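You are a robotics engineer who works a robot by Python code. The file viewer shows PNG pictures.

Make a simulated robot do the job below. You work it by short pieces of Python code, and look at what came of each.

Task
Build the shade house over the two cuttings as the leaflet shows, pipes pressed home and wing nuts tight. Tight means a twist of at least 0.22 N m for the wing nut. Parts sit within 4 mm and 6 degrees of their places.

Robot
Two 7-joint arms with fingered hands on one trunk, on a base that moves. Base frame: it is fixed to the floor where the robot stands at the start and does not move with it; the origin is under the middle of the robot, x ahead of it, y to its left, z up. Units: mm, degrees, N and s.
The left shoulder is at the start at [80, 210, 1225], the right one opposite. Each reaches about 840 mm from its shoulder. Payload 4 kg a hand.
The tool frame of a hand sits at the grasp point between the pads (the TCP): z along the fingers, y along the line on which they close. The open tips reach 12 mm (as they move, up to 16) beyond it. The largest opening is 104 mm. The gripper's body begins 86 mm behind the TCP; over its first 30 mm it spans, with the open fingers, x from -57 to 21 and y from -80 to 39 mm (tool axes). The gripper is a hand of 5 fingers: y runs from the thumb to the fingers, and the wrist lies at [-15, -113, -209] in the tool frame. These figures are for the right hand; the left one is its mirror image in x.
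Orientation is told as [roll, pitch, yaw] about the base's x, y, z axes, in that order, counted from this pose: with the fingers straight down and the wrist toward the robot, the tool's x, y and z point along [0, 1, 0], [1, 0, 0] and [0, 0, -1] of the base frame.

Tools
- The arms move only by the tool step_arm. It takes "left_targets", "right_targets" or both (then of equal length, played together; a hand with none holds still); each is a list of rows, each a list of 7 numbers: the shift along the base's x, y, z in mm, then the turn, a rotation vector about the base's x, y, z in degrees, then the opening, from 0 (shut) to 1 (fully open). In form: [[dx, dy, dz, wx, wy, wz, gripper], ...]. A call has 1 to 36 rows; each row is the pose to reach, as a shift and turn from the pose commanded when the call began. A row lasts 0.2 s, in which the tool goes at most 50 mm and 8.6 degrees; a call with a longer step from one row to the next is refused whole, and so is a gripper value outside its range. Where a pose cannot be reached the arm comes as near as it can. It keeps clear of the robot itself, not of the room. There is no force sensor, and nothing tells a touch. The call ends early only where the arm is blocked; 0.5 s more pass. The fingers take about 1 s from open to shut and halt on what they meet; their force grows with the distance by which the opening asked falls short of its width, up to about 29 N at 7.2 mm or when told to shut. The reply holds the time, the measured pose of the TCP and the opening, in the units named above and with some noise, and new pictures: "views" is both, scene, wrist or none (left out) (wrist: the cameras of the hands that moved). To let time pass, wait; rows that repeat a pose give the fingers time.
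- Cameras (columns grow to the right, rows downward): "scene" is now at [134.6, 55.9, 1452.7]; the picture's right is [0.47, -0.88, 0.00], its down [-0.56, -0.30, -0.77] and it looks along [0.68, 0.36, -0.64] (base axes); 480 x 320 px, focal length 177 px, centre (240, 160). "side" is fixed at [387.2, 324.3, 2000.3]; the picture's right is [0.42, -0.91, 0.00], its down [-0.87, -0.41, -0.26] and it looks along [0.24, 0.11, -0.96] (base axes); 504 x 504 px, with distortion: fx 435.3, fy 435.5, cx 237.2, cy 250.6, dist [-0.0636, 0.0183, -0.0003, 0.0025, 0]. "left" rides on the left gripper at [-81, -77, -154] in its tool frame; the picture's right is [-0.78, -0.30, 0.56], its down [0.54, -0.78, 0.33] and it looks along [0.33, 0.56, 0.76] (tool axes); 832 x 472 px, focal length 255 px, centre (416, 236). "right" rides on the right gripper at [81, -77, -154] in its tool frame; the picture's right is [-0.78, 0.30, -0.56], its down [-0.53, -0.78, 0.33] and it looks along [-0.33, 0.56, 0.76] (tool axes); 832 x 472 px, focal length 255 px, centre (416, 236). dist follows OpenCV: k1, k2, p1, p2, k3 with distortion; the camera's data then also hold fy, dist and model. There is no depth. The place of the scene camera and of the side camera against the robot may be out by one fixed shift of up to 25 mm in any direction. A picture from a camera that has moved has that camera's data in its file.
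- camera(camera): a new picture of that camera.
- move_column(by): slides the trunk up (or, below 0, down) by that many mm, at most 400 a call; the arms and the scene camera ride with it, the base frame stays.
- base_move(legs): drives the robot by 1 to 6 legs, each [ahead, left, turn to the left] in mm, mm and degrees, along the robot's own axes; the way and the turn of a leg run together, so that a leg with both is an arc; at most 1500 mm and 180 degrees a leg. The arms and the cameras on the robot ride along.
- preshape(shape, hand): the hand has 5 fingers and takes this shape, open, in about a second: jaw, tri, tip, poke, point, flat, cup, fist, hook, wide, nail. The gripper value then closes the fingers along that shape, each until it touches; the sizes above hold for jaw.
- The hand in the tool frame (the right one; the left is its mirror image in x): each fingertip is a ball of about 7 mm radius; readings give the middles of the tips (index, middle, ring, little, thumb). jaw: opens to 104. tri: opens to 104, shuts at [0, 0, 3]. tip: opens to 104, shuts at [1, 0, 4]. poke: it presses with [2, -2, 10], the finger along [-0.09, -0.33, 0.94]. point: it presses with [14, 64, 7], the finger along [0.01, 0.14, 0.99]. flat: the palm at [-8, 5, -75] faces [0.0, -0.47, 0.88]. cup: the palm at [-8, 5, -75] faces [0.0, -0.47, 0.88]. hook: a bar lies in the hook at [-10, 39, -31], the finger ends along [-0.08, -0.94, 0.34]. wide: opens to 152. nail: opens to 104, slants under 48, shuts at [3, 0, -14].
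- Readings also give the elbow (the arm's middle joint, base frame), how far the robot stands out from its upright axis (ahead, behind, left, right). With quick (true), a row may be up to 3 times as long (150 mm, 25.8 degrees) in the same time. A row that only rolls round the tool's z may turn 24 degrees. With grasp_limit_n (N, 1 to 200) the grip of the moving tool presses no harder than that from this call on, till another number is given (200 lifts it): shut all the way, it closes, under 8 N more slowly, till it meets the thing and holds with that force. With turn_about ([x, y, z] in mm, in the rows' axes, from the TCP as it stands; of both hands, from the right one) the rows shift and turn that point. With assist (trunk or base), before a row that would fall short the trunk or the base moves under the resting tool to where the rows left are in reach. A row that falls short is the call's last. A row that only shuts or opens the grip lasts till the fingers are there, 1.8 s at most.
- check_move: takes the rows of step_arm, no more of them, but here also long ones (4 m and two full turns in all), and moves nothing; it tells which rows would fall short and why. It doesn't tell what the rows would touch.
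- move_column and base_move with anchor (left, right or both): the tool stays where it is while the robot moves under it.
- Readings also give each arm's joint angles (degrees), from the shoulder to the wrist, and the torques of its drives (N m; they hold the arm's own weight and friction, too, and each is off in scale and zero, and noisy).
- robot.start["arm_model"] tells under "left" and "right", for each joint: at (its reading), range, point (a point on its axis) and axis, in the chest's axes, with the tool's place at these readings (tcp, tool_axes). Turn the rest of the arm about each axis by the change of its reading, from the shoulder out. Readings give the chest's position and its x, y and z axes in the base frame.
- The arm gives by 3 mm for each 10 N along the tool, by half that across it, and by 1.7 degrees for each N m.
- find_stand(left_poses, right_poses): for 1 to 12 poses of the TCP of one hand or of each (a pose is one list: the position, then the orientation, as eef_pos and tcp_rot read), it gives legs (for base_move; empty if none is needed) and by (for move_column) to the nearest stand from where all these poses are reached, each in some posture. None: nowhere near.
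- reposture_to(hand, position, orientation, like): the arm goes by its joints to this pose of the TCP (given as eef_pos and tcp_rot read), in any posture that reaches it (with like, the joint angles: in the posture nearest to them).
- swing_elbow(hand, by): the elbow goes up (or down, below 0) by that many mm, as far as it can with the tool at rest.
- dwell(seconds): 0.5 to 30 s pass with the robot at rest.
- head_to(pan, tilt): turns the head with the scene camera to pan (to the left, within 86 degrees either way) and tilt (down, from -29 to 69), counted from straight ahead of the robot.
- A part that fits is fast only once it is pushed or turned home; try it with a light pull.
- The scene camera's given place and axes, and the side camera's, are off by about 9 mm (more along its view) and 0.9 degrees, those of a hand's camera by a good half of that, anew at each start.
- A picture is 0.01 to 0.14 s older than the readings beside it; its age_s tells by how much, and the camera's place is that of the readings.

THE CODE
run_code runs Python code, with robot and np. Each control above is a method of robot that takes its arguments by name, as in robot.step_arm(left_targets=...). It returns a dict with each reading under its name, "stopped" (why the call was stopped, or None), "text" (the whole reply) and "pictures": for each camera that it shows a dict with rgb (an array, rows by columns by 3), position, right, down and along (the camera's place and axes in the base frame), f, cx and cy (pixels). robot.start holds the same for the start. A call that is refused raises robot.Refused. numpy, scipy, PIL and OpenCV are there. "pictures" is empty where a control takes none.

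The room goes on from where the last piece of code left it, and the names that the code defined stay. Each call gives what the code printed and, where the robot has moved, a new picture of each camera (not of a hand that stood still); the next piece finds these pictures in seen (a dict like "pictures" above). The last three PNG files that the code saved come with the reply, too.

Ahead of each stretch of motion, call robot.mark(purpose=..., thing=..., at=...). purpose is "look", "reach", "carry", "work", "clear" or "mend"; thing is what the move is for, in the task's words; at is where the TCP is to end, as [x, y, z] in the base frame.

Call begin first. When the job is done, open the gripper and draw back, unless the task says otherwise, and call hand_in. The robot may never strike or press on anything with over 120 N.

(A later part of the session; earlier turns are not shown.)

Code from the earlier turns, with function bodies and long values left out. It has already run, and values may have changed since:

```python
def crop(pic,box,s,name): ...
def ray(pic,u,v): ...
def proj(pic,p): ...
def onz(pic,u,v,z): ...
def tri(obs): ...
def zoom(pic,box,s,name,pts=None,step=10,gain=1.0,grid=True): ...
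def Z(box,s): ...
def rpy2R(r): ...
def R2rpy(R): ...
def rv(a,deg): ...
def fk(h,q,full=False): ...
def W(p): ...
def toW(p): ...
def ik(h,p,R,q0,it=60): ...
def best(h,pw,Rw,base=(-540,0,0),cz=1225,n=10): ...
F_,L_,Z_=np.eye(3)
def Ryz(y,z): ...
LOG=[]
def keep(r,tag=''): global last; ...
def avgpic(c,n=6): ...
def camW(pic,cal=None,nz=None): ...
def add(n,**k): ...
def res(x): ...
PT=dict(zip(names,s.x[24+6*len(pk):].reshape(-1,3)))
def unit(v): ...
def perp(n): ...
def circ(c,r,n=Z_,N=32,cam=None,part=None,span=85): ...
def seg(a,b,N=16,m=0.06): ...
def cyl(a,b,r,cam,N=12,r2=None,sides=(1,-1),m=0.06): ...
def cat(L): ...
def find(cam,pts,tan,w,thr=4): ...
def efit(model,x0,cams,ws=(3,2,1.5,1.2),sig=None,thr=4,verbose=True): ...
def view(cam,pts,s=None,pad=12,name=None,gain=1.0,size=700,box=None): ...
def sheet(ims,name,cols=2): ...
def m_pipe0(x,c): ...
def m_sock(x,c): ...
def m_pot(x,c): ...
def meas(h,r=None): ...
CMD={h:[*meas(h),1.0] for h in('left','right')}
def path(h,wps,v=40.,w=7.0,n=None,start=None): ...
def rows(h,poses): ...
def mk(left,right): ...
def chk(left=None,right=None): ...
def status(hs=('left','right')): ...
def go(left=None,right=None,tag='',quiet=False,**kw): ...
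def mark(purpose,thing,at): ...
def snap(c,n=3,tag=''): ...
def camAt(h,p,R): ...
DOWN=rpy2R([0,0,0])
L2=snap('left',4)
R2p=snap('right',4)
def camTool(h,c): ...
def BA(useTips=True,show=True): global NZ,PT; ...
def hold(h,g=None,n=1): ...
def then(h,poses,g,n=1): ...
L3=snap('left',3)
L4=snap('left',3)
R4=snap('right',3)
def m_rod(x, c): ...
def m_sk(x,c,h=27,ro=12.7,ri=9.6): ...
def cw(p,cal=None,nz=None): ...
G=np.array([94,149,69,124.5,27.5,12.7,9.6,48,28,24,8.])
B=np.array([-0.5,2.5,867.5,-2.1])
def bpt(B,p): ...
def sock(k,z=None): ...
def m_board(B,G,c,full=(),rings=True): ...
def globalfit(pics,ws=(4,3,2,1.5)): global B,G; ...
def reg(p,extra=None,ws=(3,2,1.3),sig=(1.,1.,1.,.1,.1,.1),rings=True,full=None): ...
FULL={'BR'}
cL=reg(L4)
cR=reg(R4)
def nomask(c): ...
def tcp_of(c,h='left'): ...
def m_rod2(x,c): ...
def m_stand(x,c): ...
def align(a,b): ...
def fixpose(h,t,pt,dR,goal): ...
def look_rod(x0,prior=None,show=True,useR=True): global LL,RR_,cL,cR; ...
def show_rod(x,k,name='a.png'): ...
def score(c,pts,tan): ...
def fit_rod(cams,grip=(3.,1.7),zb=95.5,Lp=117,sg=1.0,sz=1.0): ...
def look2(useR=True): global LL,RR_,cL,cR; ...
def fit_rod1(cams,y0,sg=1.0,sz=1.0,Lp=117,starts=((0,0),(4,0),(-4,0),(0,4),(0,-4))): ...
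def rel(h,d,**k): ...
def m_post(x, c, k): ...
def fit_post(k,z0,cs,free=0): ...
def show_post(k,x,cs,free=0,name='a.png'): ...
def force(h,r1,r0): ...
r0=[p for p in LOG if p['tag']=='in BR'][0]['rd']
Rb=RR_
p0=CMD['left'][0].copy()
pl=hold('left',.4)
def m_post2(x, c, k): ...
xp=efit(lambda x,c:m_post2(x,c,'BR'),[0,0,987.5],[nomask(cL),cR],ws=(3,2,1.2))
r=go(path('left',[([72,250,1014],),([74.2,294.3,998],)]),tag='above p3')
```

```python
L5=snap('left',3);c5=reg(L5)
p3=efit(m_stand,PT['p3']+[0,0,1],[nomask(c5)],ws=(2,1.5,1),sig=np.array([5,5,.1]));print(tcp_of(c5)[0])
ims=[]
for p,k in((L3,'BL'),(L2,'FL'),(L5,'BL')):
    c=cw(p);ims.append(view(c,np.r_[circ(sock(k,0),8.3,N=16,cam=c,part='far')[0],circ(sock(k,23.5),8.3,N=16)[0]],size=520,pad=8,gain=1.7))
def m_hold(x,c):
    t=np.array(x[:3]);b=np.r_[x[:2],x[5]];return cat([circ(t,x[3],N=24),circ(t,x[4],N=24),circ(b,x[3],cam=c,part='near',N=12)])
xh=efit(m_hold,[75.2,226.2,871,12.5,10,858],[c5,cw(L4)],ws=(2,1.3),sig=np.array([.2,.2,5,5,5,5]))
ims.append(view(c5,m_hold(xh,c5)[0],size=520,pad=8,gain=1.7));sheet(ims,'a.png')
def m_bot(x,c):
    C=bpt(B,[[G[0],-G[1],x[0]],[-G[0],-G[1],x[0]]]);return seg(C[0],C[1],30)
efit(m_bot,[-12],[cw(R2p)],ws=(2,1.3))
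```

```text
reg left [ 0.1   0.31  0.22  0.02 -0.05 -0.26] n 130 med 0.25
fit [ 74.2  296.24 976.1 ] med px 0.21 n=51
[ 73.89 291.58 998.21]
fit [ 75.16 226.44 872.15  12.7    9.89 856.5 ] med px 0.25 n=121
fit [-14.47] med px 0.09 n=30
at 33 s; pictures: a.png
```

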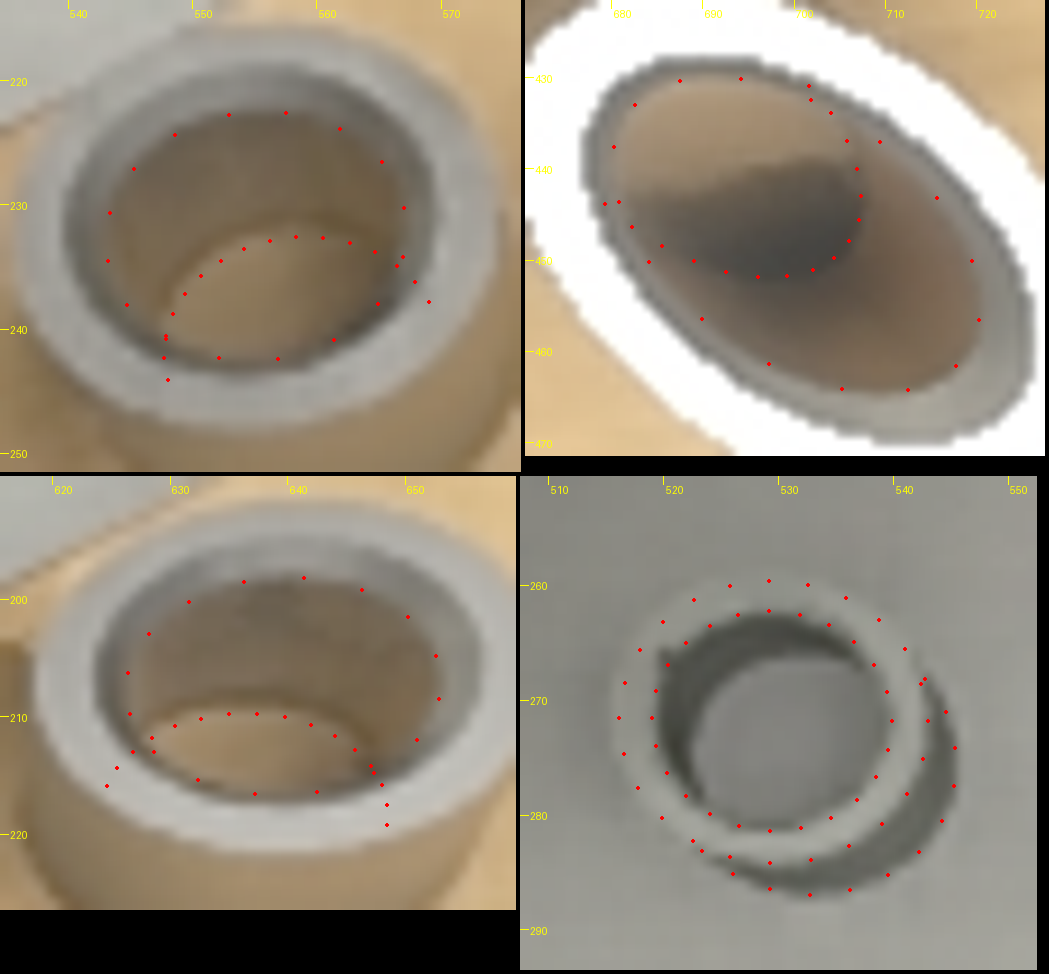

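```python
pl=path('left',[([74.4,294.8,978],DOWN,.38),([74.4,294.8,953.5],DOWN,.26)],v=18)
r=go(then('left',pl,0.0,1),tag='grip p3',grasp_limit_n=5);print(r['time'],r['left_fingertips'],r['left_joint torques'])
Lg=snap('left',3);cg=reg(Lg);tg=tcp_of(cg)[0];print(tg)
zoom(Lg,(360,230,500,330),8,'a.png',gain=1.4)
```

```text
left at [ 73.83 294.4  954.1 ] off [-0.57 -0.4   0.6 ] rot off [-0.1  0.3  0.1] open 9.2 q [48, 58, -59, 79, 41, -73, 15]
36.3 [[-8.4, 6.3, 3.4], [9.3, 10.7, 4.5], [25.0, -6.3, -60.8], [37.2, -6.9, -66.2], [0.1, -14.6, 2.9]] [0.81, 13.01, 3.14, 4.43, -0.24, 0.44, 0.15]
reg left [ 1.18  0.26  0.82 -0.04  0.   -0.36] n 89 med 0.24
[ 73.72 293.41 952.39]
at 36 s; pictures: scene, left, side, a.png
```

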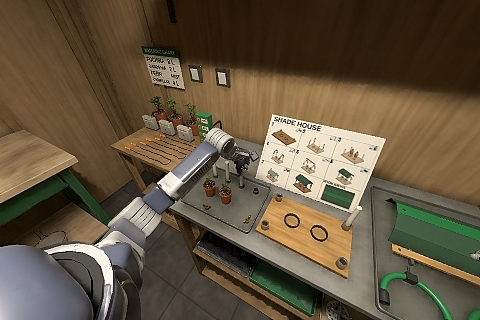

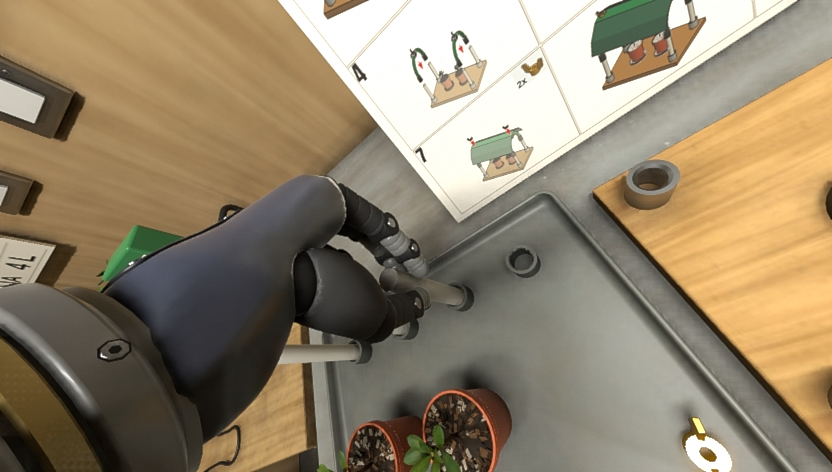

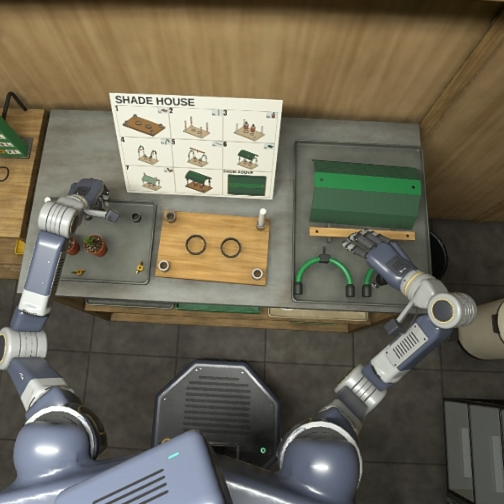

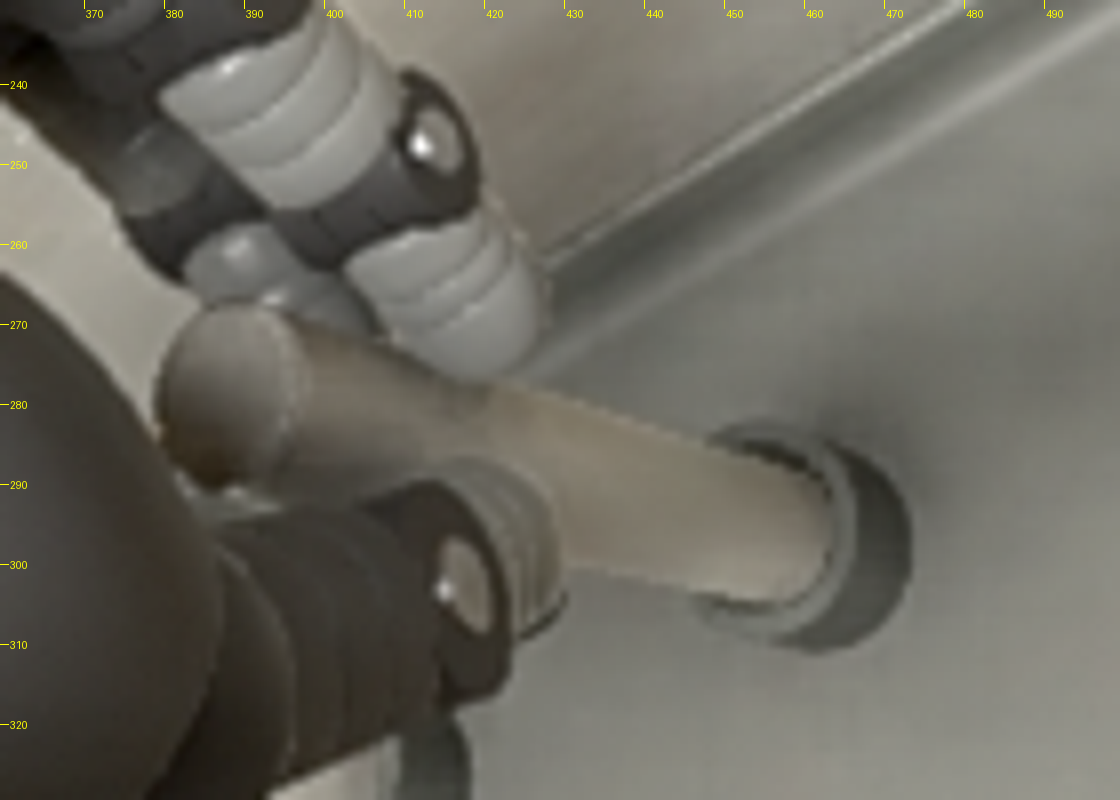

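```python
NZR=np.array([-.3,-1.76,.35,-.01,-.04,-.18])
def refitB(cs):
    global B
    x=efit(lambda x,c:m_board(np.r_[x[0],x[1],B[2],x[2]],G,c,FULL,RINGS),[B[0],B[1],B[3]],cs,ws=(3,2,1.3));B=np.r_[x[0],x[1],B[2],x[2]]
RINGS=True
refitB([cw(snap('right',3),nz=NZR)])
def m_rodtop(y,c,t,R):
    g=t+R@[y[0],y[1],2];b=t+R@[y[2],y[3],y[4]];d=unit(g-b)
    return cat([cyl(b+d*25,b+d*75,8,c,N=12),circ(b+d*117,7.8,d,N=20)])
def rod_in_holder(cg,ptop):
    t,R=tcp_of(cg);zb=t[2]-ptop[2]+117;f=R.T@(np.r_[ptop[:2],t[2]-zb]-t)
    y=efit(lambda y,c:m_rodtop(y,c,t,R),[2.5,-2,f[0],f[1],zb],[nomask(cg)],ws=(2.5,1.5,1),sig=np.array([1,1,.5,.5,.1]));return y
y=rod_in_holder(cw(Lg,nz=np.zeros(6)),np.array([74.8,296.3,976.3]))
def pose_for(y,goal,yaw=0):
    R=rpy2R([0,0,yaw]);d=R@unit([y[0]-y[2],y[1]-y[3],2-y[4]]);R=align(d,Z_)@R
    return np.array(goal)-R@y[2:5],R
p,R=pose_for(y,sock('FR')+[0,0,6]);print(p,R2rpy(R))
mark('carry','pipe',p-[0,0,30]);FULL={'BR','FR'}
p0=CMD['left'][0].copy()
pl=path('left',[(p0+[0,0,30],),([62,245,1015],),([-58,-80,1015],R),(p,R)],v=38)
r=go(pl+pl[-1:],tag='over FR');print(r['left_fingertips'])
look2();x,t,R,y=fit_rod1([nomask(cL),cR],y);print(x,'diff',sock('FR')-x[:3]);show_rod(x,'FR')
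```

```text
fit [-3.02  1.18 -1.89] med px 0.24 n=356
fit [ 3.35 -2.58  2.25 -0.18 94.6 ] med px 0.18 n=47
[ -74.43 -124.37  995.88] [0.68 1.49 0.01]
left at [ -72.37 -123.48  995.1 ] off [ 2.07  0.89 -0.78] rot off [-0.28  0.11  0.1 ] open 7.3 q [-11, 66, -65, 84, 25, -104, 74]
[[-8.0, 4.8, 4.1], [9.3, 10.7, 4.5], [25.7, -5.0, -64.5], [37.0, -5.6, -69.2], [0.4, -14.4, 3.7]]
reg left [ 2.29  1.56  0.43 -0.21 -0.02  0.32] n 134 med 0.37
reg right [-5.18  1.18 -1.13  0.    0.22  0.21] n 273 med 0.32
rod in hand [ 3.31 -3.49  3.81 -2.14 94.01] score 50
[ -77.16 -121.12  898.36    1.04   -1.55  117.  ] diff [ 0.09  0.12 -3.  ]
at 40 s; pictures: scene, left, side, a.png
```

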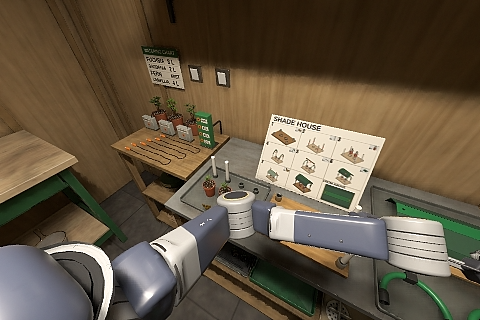

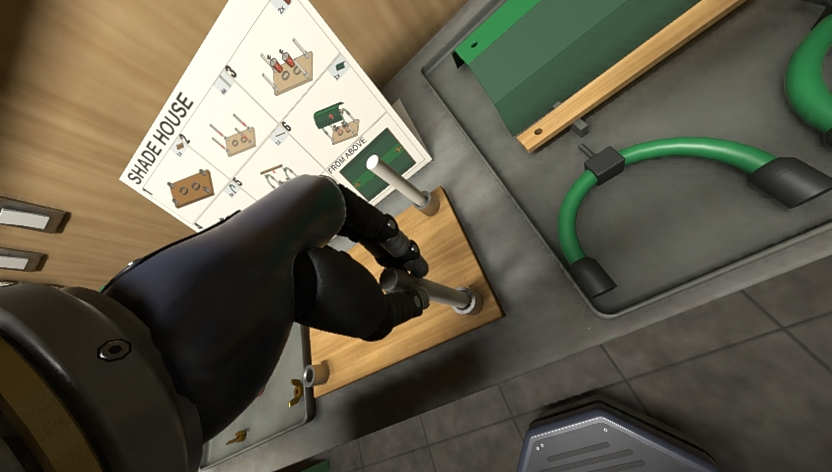

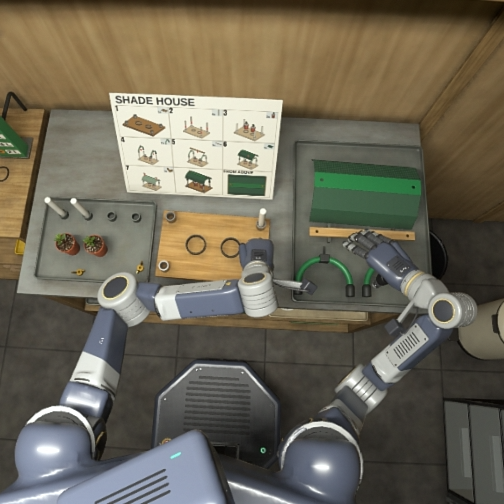

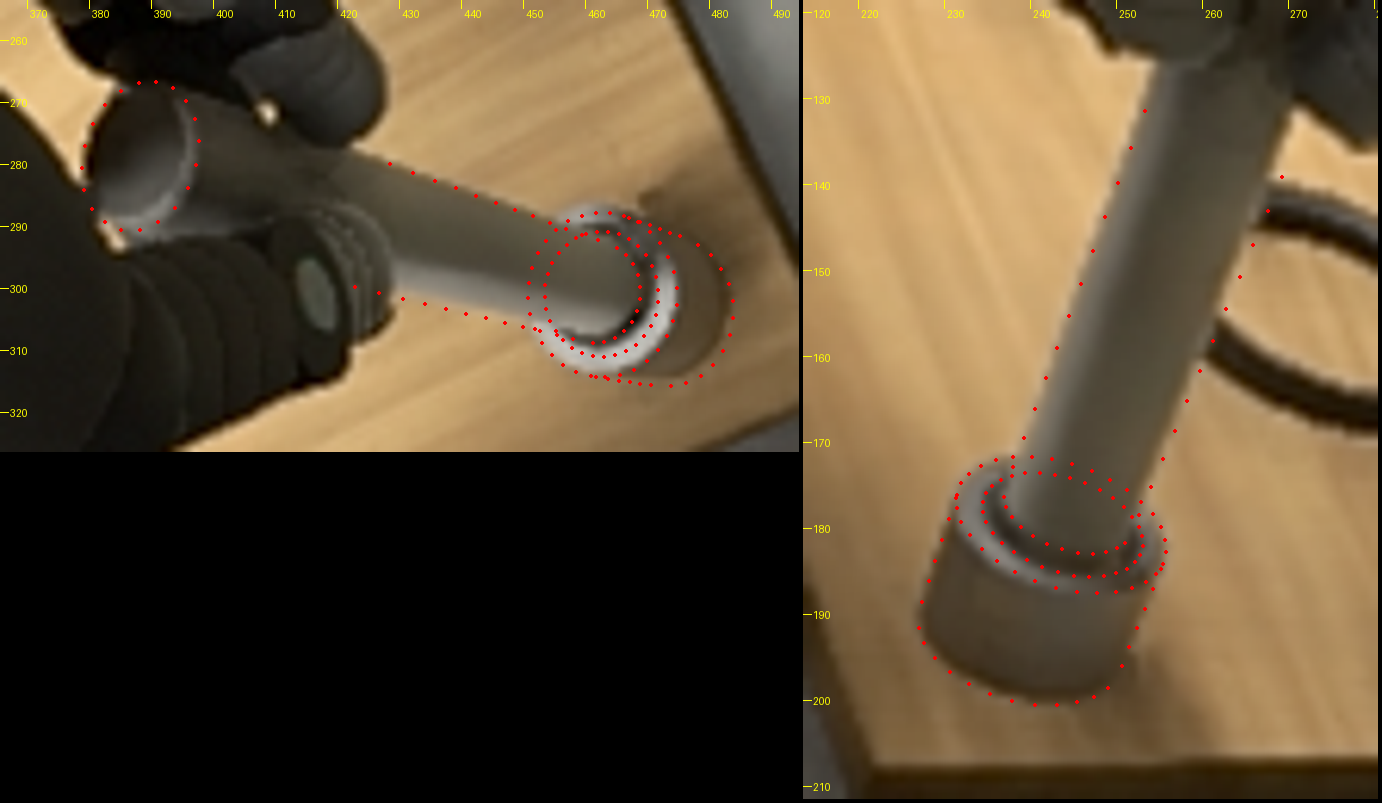

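```python
for p in [q for q in LOG if q['cam']=='right'][-8:]: print(p['rd']['time'],toW(p['position']),meas('right',p['rd'])[0],p['rd']['chest position'],p['rd']['robot x, y, heading'])
B=np.array([0.3,2.55,869.56,-1.85])
def m_near(k): return lambda c:cat([circ(sock(k),13.1,N=16,cam=c,part='near',span=100),circ(sock(k),10,N=12,cam=c,part='near',span=70)])
def regs(k,useR=True):
    global cL,cR
    cL=reg(LL,m_near(k),ws=(4,3,2,1.3,1),sig=(1.5,1.5,1.5,.15,.15,.15))
    if useR: cR=reg(RR_,m_near(k),ws=(4,3,2,1.3,1),sig=(1.5,1.5,1.5,.15,.15,.15))
regs('FR');x,t,R,y=fit_rod1([nomask(cL),cR],y);print(x,'diff',sock('FR')-x[:3]);show_rod(x,'FR')
sheet([view(c,m_board(B,G,c,FULL)[0],size=780) for c in(cL,cR)],'b.png')
```

```text
22.6 [-217.01 -368.62 1171.8 ] [ -71.43 -351.27 1048.8 ] [154.8, 306.7, 1225.7] [155.5, 309.1, 22.4]
24.4 [-218.42 -368.91 1172.6 ] [ -72.21 -351.05 1050.3 ] [153.4, 304.8, 1226.0] [155.5, 309.1, 22.4]
25.2 [-219.  -367.7 1172.8] [ -72.68 -351.4  1050.3 ] [150.4, 306.1, 1226.4] [155.4, 309.1, 22.5]
26.4 [-216.24 -367.54 1172.1 ] [ -70.92 -352.12 1048.  ] [156.3, 306.5, 1227.5] [155.6, 309.1, 22.4]
27.3 [-216.4  -367.68 1171.9 ] [ -71.18 -352.23 1047.9 ] [156.4, 306.3, 1227.6] [155.5, 309.1, 22.4]
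30.0 [-216.85 -367.72 1171.9 ] [ -71.5  -352.21 1047.9 ] [156.2, 305.7, 1226.1] [155.5, 309.1, 22.4]
36.3 [-218.1  -367.85 1172.1 ] [ -71.86 -349.68 1049.8 ] [154.3, 306.8, 1224.8] [155.5, 309.1, 22.4]
40.4 [-215.85 -367.91 1172.5 ] [ -71.47 -351.36 1049.2 ] [154.9, 306.0, 1223.8] [155.5, 309.1, 22.4]
reg left [-0.43  0.53  0.52 -0.2   0.05  0.03] n 172 med 0.16
reg right [ 0.6  -0.8   0.2   0.12 -0.1  -0.23] n 313 med 0.23
rod in hand [ 4.18 -2.41  4.2  -0.36 95.52] score 67
[ -73.74 -119.79  898.32    0.2    -0.65  117.  ] diff [ 0.07  0.11 -2.96]
at 40 s; pictures: a.png, b.png
```

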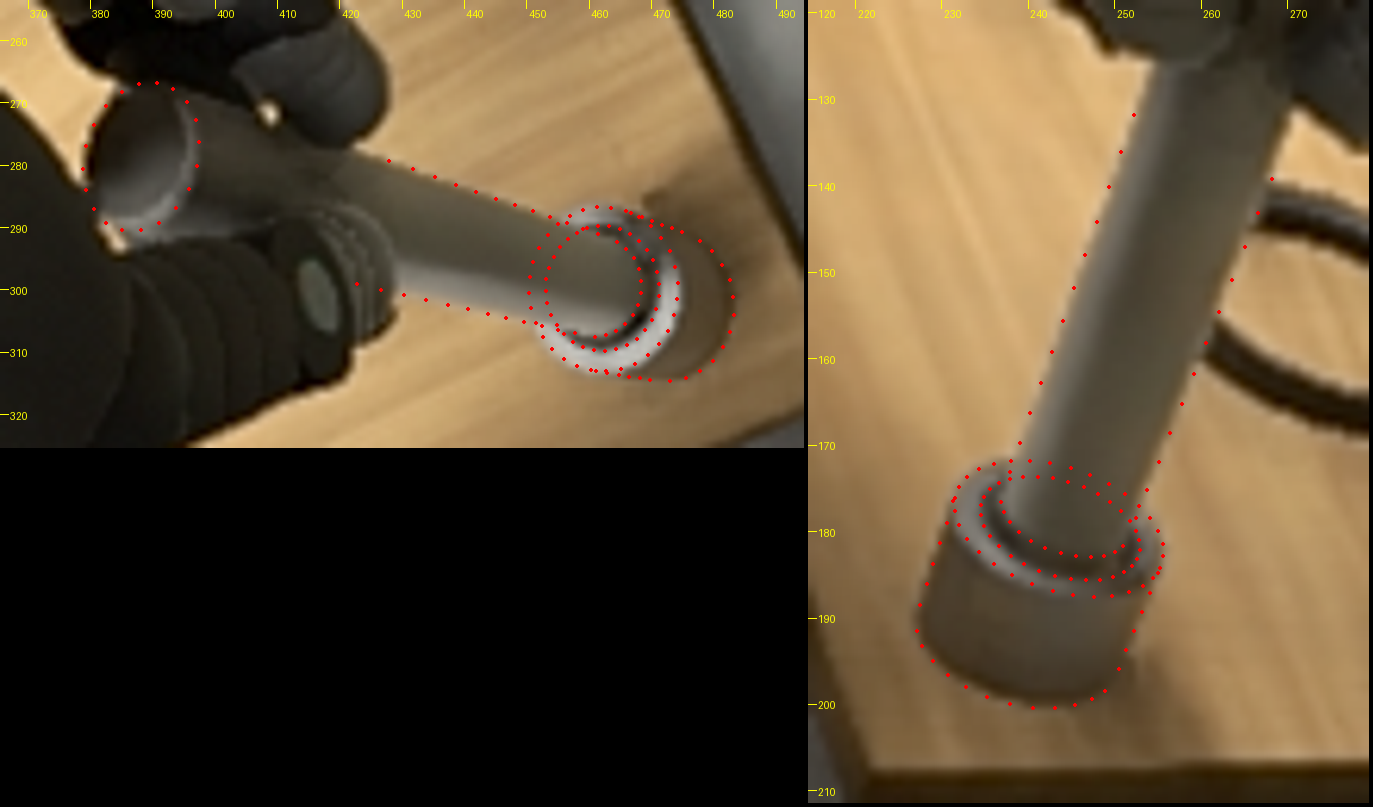

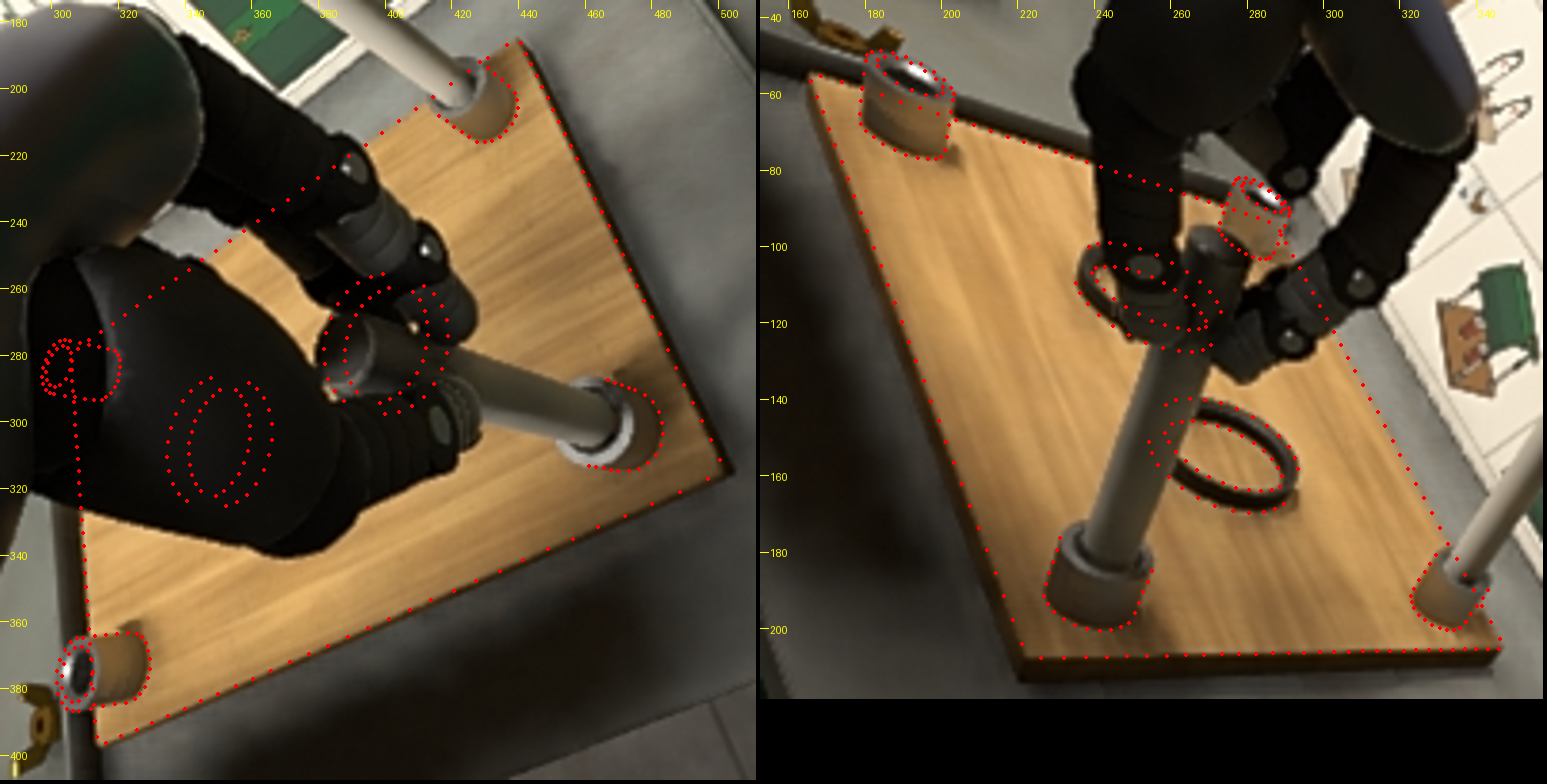

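```python
p0=CMD['left'][0].copy();mark('work','pipe',p0+[0,0,-28])
r=go(path('left',[(p0+[0,0,-8],),(p0+[0,0,-27],)],v=6),tag='in FR');print(r['left_fingertips'],r['left_joint torques']);r0=r
def top_in_hand(c,k):
    t,R=tcp_of(c);out=[]
    for dz in(20,23,26,29):
        x=efit(lambda x,c:m_post(np.r_[x,0],c,k),[0,0,t[2]+dz],[nomask(c)],ws=(2,1.2),sig=np.array([.15,.15,10]),verbose=False)
        out.append((score(nomask(c),*m_post(np.r_[x,0],c,k)),x))
    s,x=max(out,key=lambda o:o[0]);print('tcp',t,'lean',x[:2],'top',x[2].round(1),'over board',(x[2]-B[2]).round(1),'over tcp',(x[2]-t[2]).round(1),'score',round(s));return x
LL=snap('left');RR_=snap('right');regs('FR');xp=top_in_hand(cL,'FR')
xp=efit(lambda x,c:m_post(np.r_[x,1],c,'FR'),xp,[nomask(cL),cR],ws=(2,1.2));show_post('FR',xp,[cL,cR],1)
```

```text
left at [ -75.64 -124.08  970.1 ] off [-1.21  0.29  1.22] rot off [-0.28  0.01  0.2 ] open 7.3 q [-10, 64, -68, 84, 24, -101, 76]
[[-8.0, 4.8, 4.1], [9.3, 10.7, 4.5], [25.7, -5.0, -64.5], [37.0, -5.6, -69.2], [0.4, -14.4, 3.7]] [0.91, 13.85, 3.28, 2.75, -0.97, 0.17, 0.15]
reg left [-1.06 -0.54  1.53 -0.07 -0.01 -0.13] n 179 med 0.17
reg right [ 0.85 -0.88  0.69  0.14 -0.14 -0.25] n 264 med 0.23
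tcp [ -73.57 -124.34  969.18] lean [2.37 4.66] top 983.6 over board 114.0 over tcp 14.4 score 26
fit [  0.71   3.42 985.84] med px 0.49 n=75
at 42 s; pictures: scene, left, side, a.png
```

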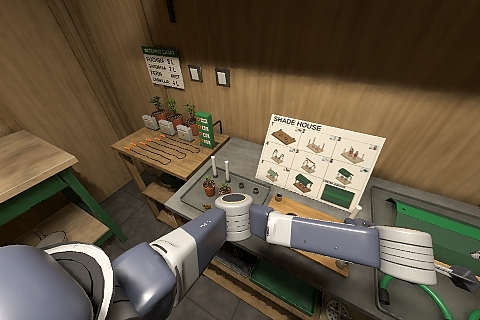

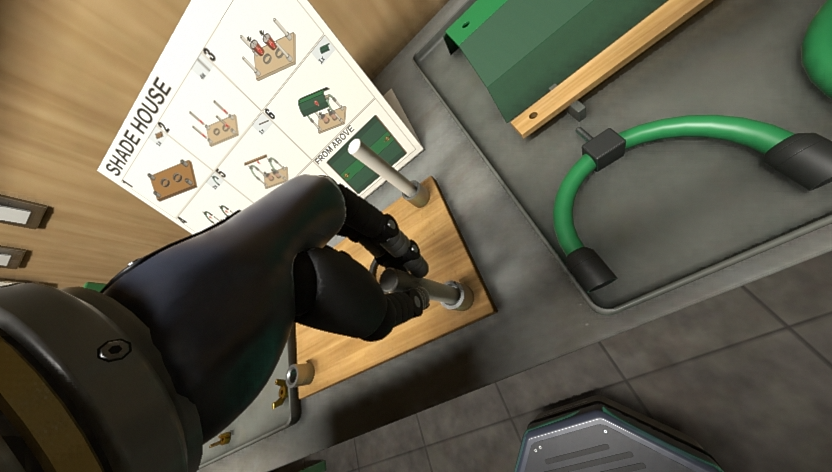

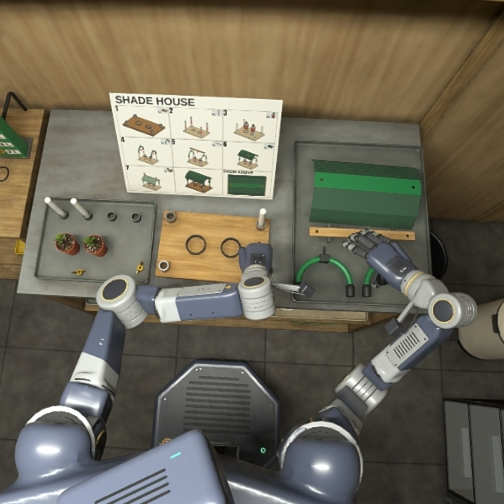

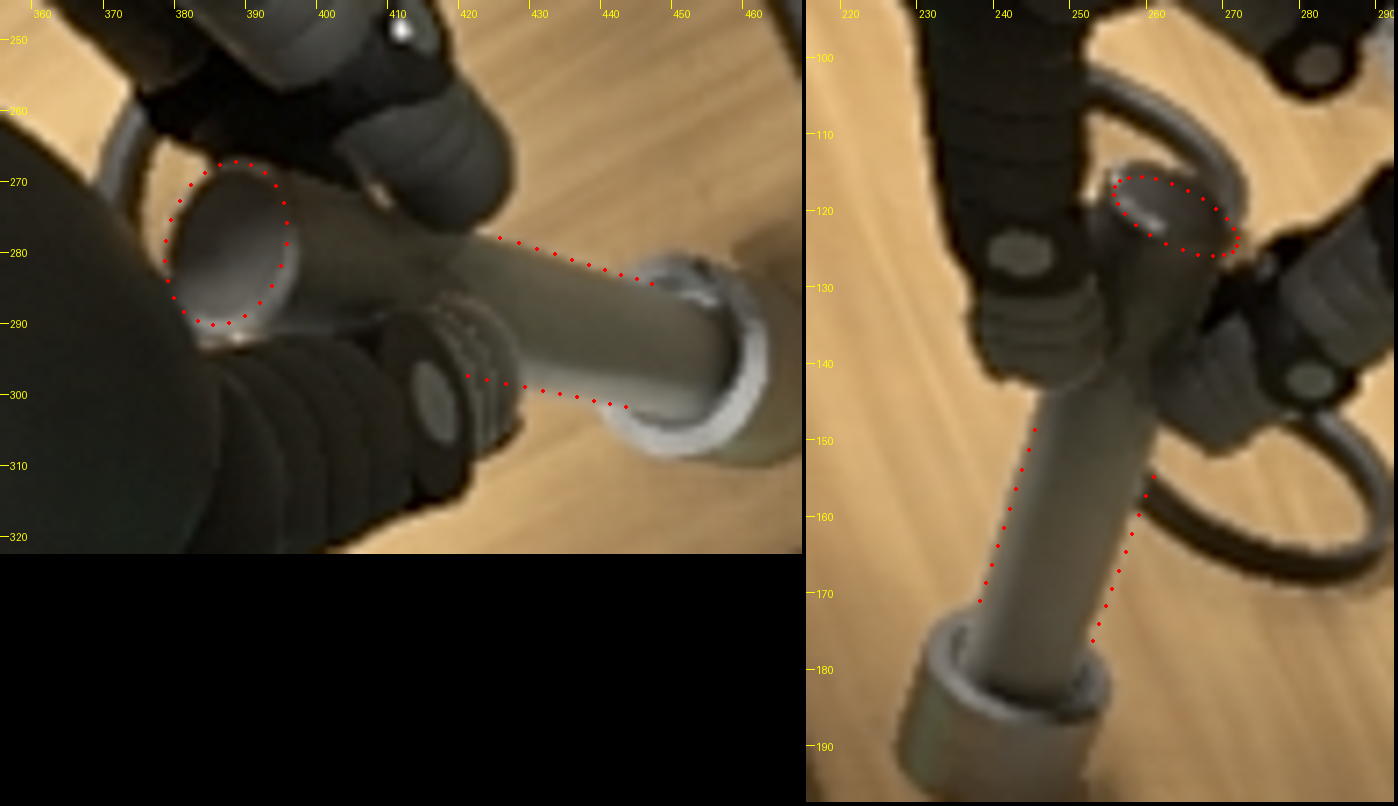

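```python
p0=CMD['left'][0].copy()
r=go(hold('left')+path('left',[(p0+[0,0,-15.5],)],v=4),grasp_limit_n=200,tag='press FR');print(r['left_fingertips'],r['left_joint torques'],force('left',r,r0))
La=snap('left');Ra=snap('right')
r=go(path('left',[(p0+[0,0,5],)],n=5),grasp_limit_n=6,tag='pull FR');print(r['left_fingertips'],r['left_joint torques'],force('left',r,r0))
Lb=snap('left');Rb=snap('right')
sheet([zoom(p,(365,245,475,320),4.5,None,gain=1.5) for p in(LL,La,Lb)]+[zoom(p,(210,95,320,225),4.5,None,gain=1.5) for p in(RR_,Ra,Rb)],'a.png',cols=3)
```

```text
left at [ -74.09 -123.74  965.1 ] off [ 0.34  0.63 11.72] rot off [-0.28 -0.39  0.3 ] open 4.1 q [-10, 64, -68, 83, 23, -100, 76]
[[-5.5, -2.7, -0.7], [6.6, 13.7, 3.8], [24.3, -4.5, -64.7], [36.9, -6.1, -70.4], [0.3, -10.4, 1.9]] [0.51, 4.49, 0.19, -1.37, 1.69, 0.0, 0.13] [  0.62  -2.74 -22.09]
left at [ -73.86 -126.32  974.6 ] off [ 0.57 -1.95  0.72] rot off [-0.18  0.31  0.1 ] open 4.5 q [-11, 64, -67, 84, 24, -102, 75]
[[-7.9, 1.1, 1.5], [8.4, 13.1, 6.5], [24.3, -4.5, -64.7], [36.9, -6.1, -70.4], [-0.1, -11.3, 2.7]] [0.68, 15.02, 4.13, 4.44, -1.38, 0.15, 0.18] [-1.84  0.65  5.6 ]
at 45 s; pictures: scene, left, side, a.png
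```

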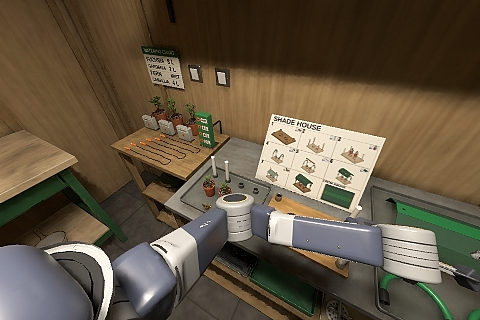

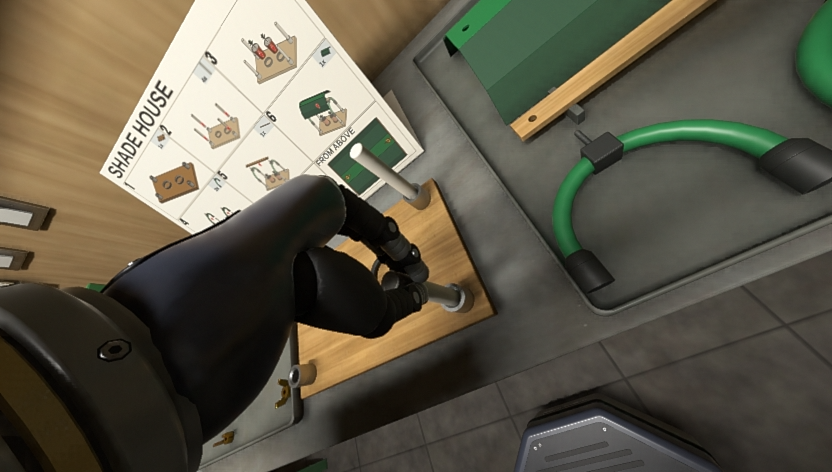

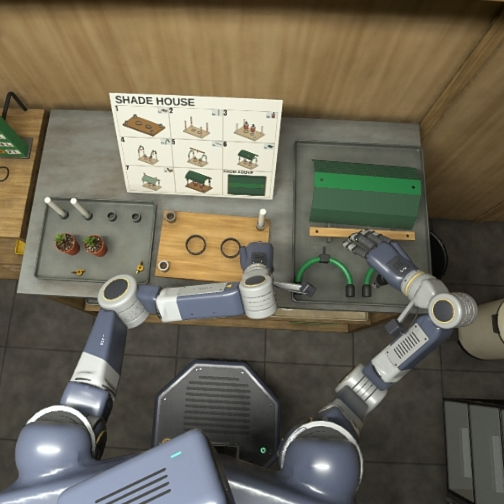

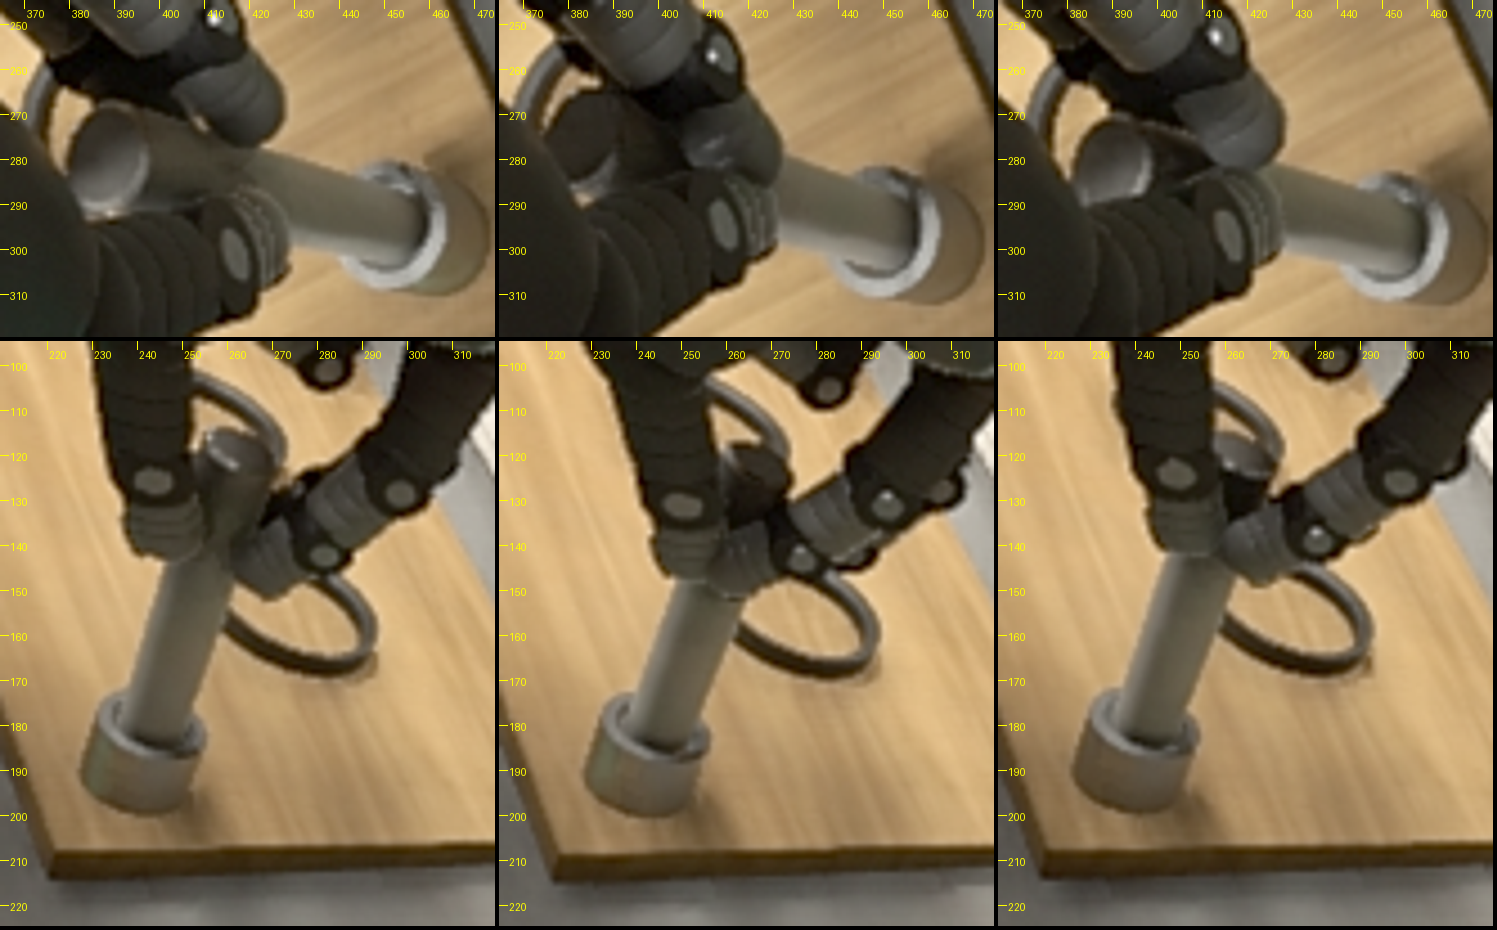

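```python
def leave_to(goal,via,thing='pipe'):
    mark('clear',thing,CMD['left'][0]+[0,0,40])
    p0=CMD['left'][0].copy();pl=hold('left',.4)
    go(pl,quiet=True,views='none')
    mark('reach',thing,goal)
    pl=path('left',[(p0+[0,0,24],None,.45),(p0+[4,25,46],DOWN,.5)]+[(v,) for v in via]+[(goal,)],v=38)
    return go(pl,tag='above')
r=leave_to([74.4,364.3,998],[[62,320,1016]])
L6=snap('left',3);c6=cw(L6)
p2=efit(m_stand,[74.5,366.4,976.3],[nomask(c6)],ws=(2.5,1.5,1),sig=np.array([5,5,.1]));print(tcp_of(c6)[0])
RR_=snap('right',3);cR=reg(RR_,ws=(4,3,2,1.3))
ims=[]
for k in('BR','FR'):
    xp=efit(lambda x,c:m_post2(x,c,k),[0,0,989.5],[cR],ws=(2,1.2),sig=np.array([.1,.1,5]));ims.append(view(cR,m_post2(xp,cR,k)[0],size=600))
sheet(ims,'a.png')
```

```text
left at [ 73.12 363.54 998.6 ] off [-1.28 -0.76  0.6 ] rot off [0.1 0.  0. ] open 50.1 q [52, 64, -54, 74, 48, -76, 5]
fit [ 73.8  366.76 976.3 ] med px 0.15 n=52
[ 73.7  364.04 997.57]
reg right [ 2.93 -1.42  2.03  0.15 -0.1  -0.22] n 315 med 0.24
fit [ -0.82   0.   989.66] med px 0.29 n=59
fit [ -0.8   -0.01 989.7 ] med px 0.24 n=59
at 51 s; pictures: scene, left, side, a.png
```

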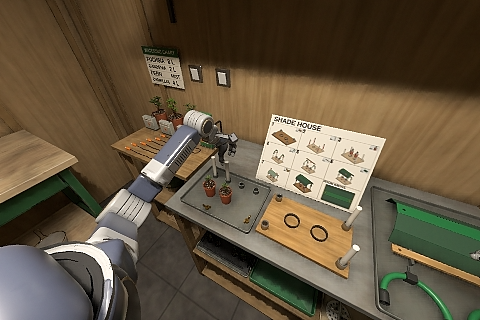

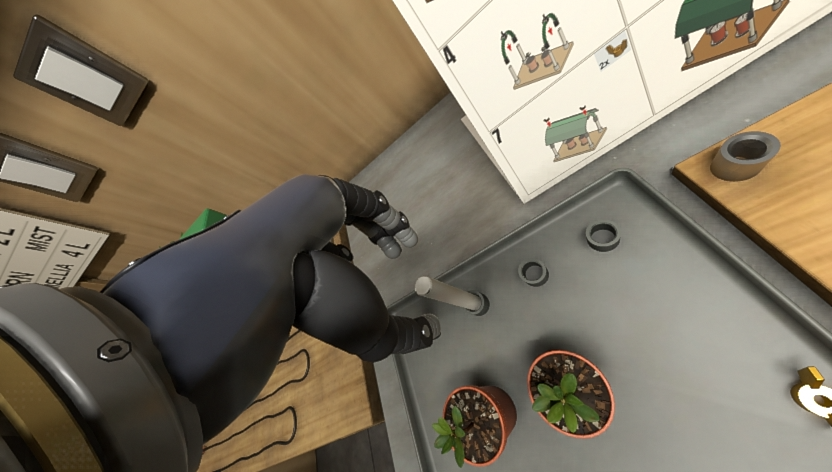

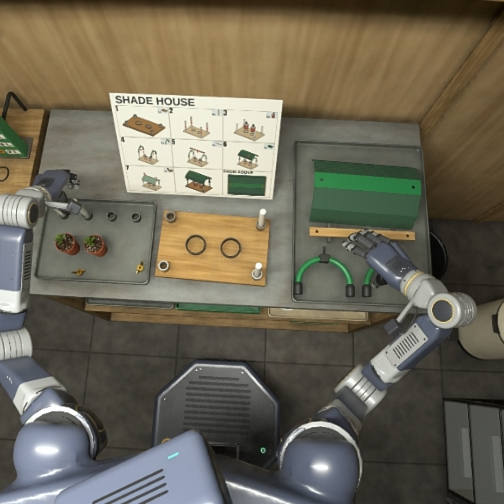

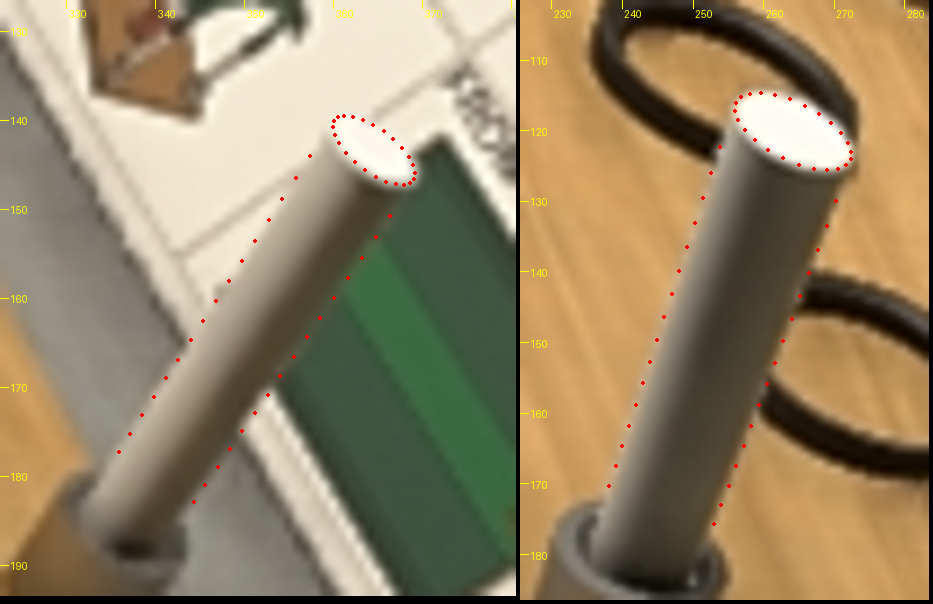

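```python
def take_pipe(pt,k,vias):
    global y,x,t,R,LL,RR_
    off=tcp_of(c6)[0]-CMD['left'][0]
    g=np.array([pt[0]+.5,pt[1]-2.2,953.5]);print('off',off)
    pl=path('left',[([g[0],g[1],978],DOWN,.38),(g,DOWN,.26)],v=18)
    r=go(then('left',pl,0.0,1),tag='grip',grasp_limit_n=5);print(r['time'],r['left_fingertips'])
    Lg=snap('left',3);y=rod_in_holder(cw(Lg),np.array(pt))
    y=y+[.4,0,1.2,0,.5]
    p,R=pose_for(y,sock(k)+[0,0,6]);print(p,R2rpy(R))
    mark('carry','pipe',p-[0,0,30]);FULL.add(k)
    p0=CMD['left'][0].copy()
    pl=path('left',[(p0+[0,0,30],)]+[(v,) for v in vias[:-1]]+[(vias[-1],R),(p,R)],v=36)
    r=go(pl+pl[-1:],tag='over '+k);print(r['left_fingertips'])
    LL=snap('left');RR_=snap('right');regs(k);x,t,R,y=fit_rod1([nomask(cL),cR],y);print(x,'diff',sock(k)-x[:3]);show_rod(x,k)
take_pipe([74.2,366.5,976.3],'FL',[[64,280,1010],[-52,148,1010]])
```

```text
off [-0.7  -0.26 -0.43]
left at [ 73.73 363.72 953.4 ] off [-0.97 -0.58 -0.1 ] rot off [ 0.1 -0.   0. ] open 8.5 q [52, 59, -57, 73, 46, -70, 4]
53.7 [[-8.7, 4.4, 5.1], [9.1, 11.4, 3.8], [24.7, -6.0, -54.7], [36.5, -8.2, -61.3], [0.1, -15.8, 2.9]]
fit [ 4.72 -2.89  5.05  0.14 95.02] med px 0.17 n=41
[-62.67 124.2  996.9 ] [-0.69  1.86 -0.01]
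left at [-62.35 122.31 999.2 ] off [ 0.32 -1.89  2.3 ] rot off [-0.21 -0.06  0.32] open 6.9 q [38, 55, -66, 113, 32, -100, 49]
[[-7.9, 4.5, 3.6], [8.8, 10.6, 4.3], [25.4, -4.7, -64.0], [37.3, -6.2, -69.8], [-0.1, -13.6, 2.9]]
reg left [ 0.75 -0.36  1.29 -0.04 -0.01 -0.46] n 326 med 0.25
reg right [ 2.94 -1.29  2.    0.17 -0.08 -0.23] n 312 med 0.23
rod in hand [ 5.7  -3.18  6.42 -1.72 95.5 ] score 61
[-65.08 126.29 901.66   1.13   1.23 117.  ] diff [-0.54  3.   -6.3 ]
at 57 s; pictures: scene, left, side, a.png
```

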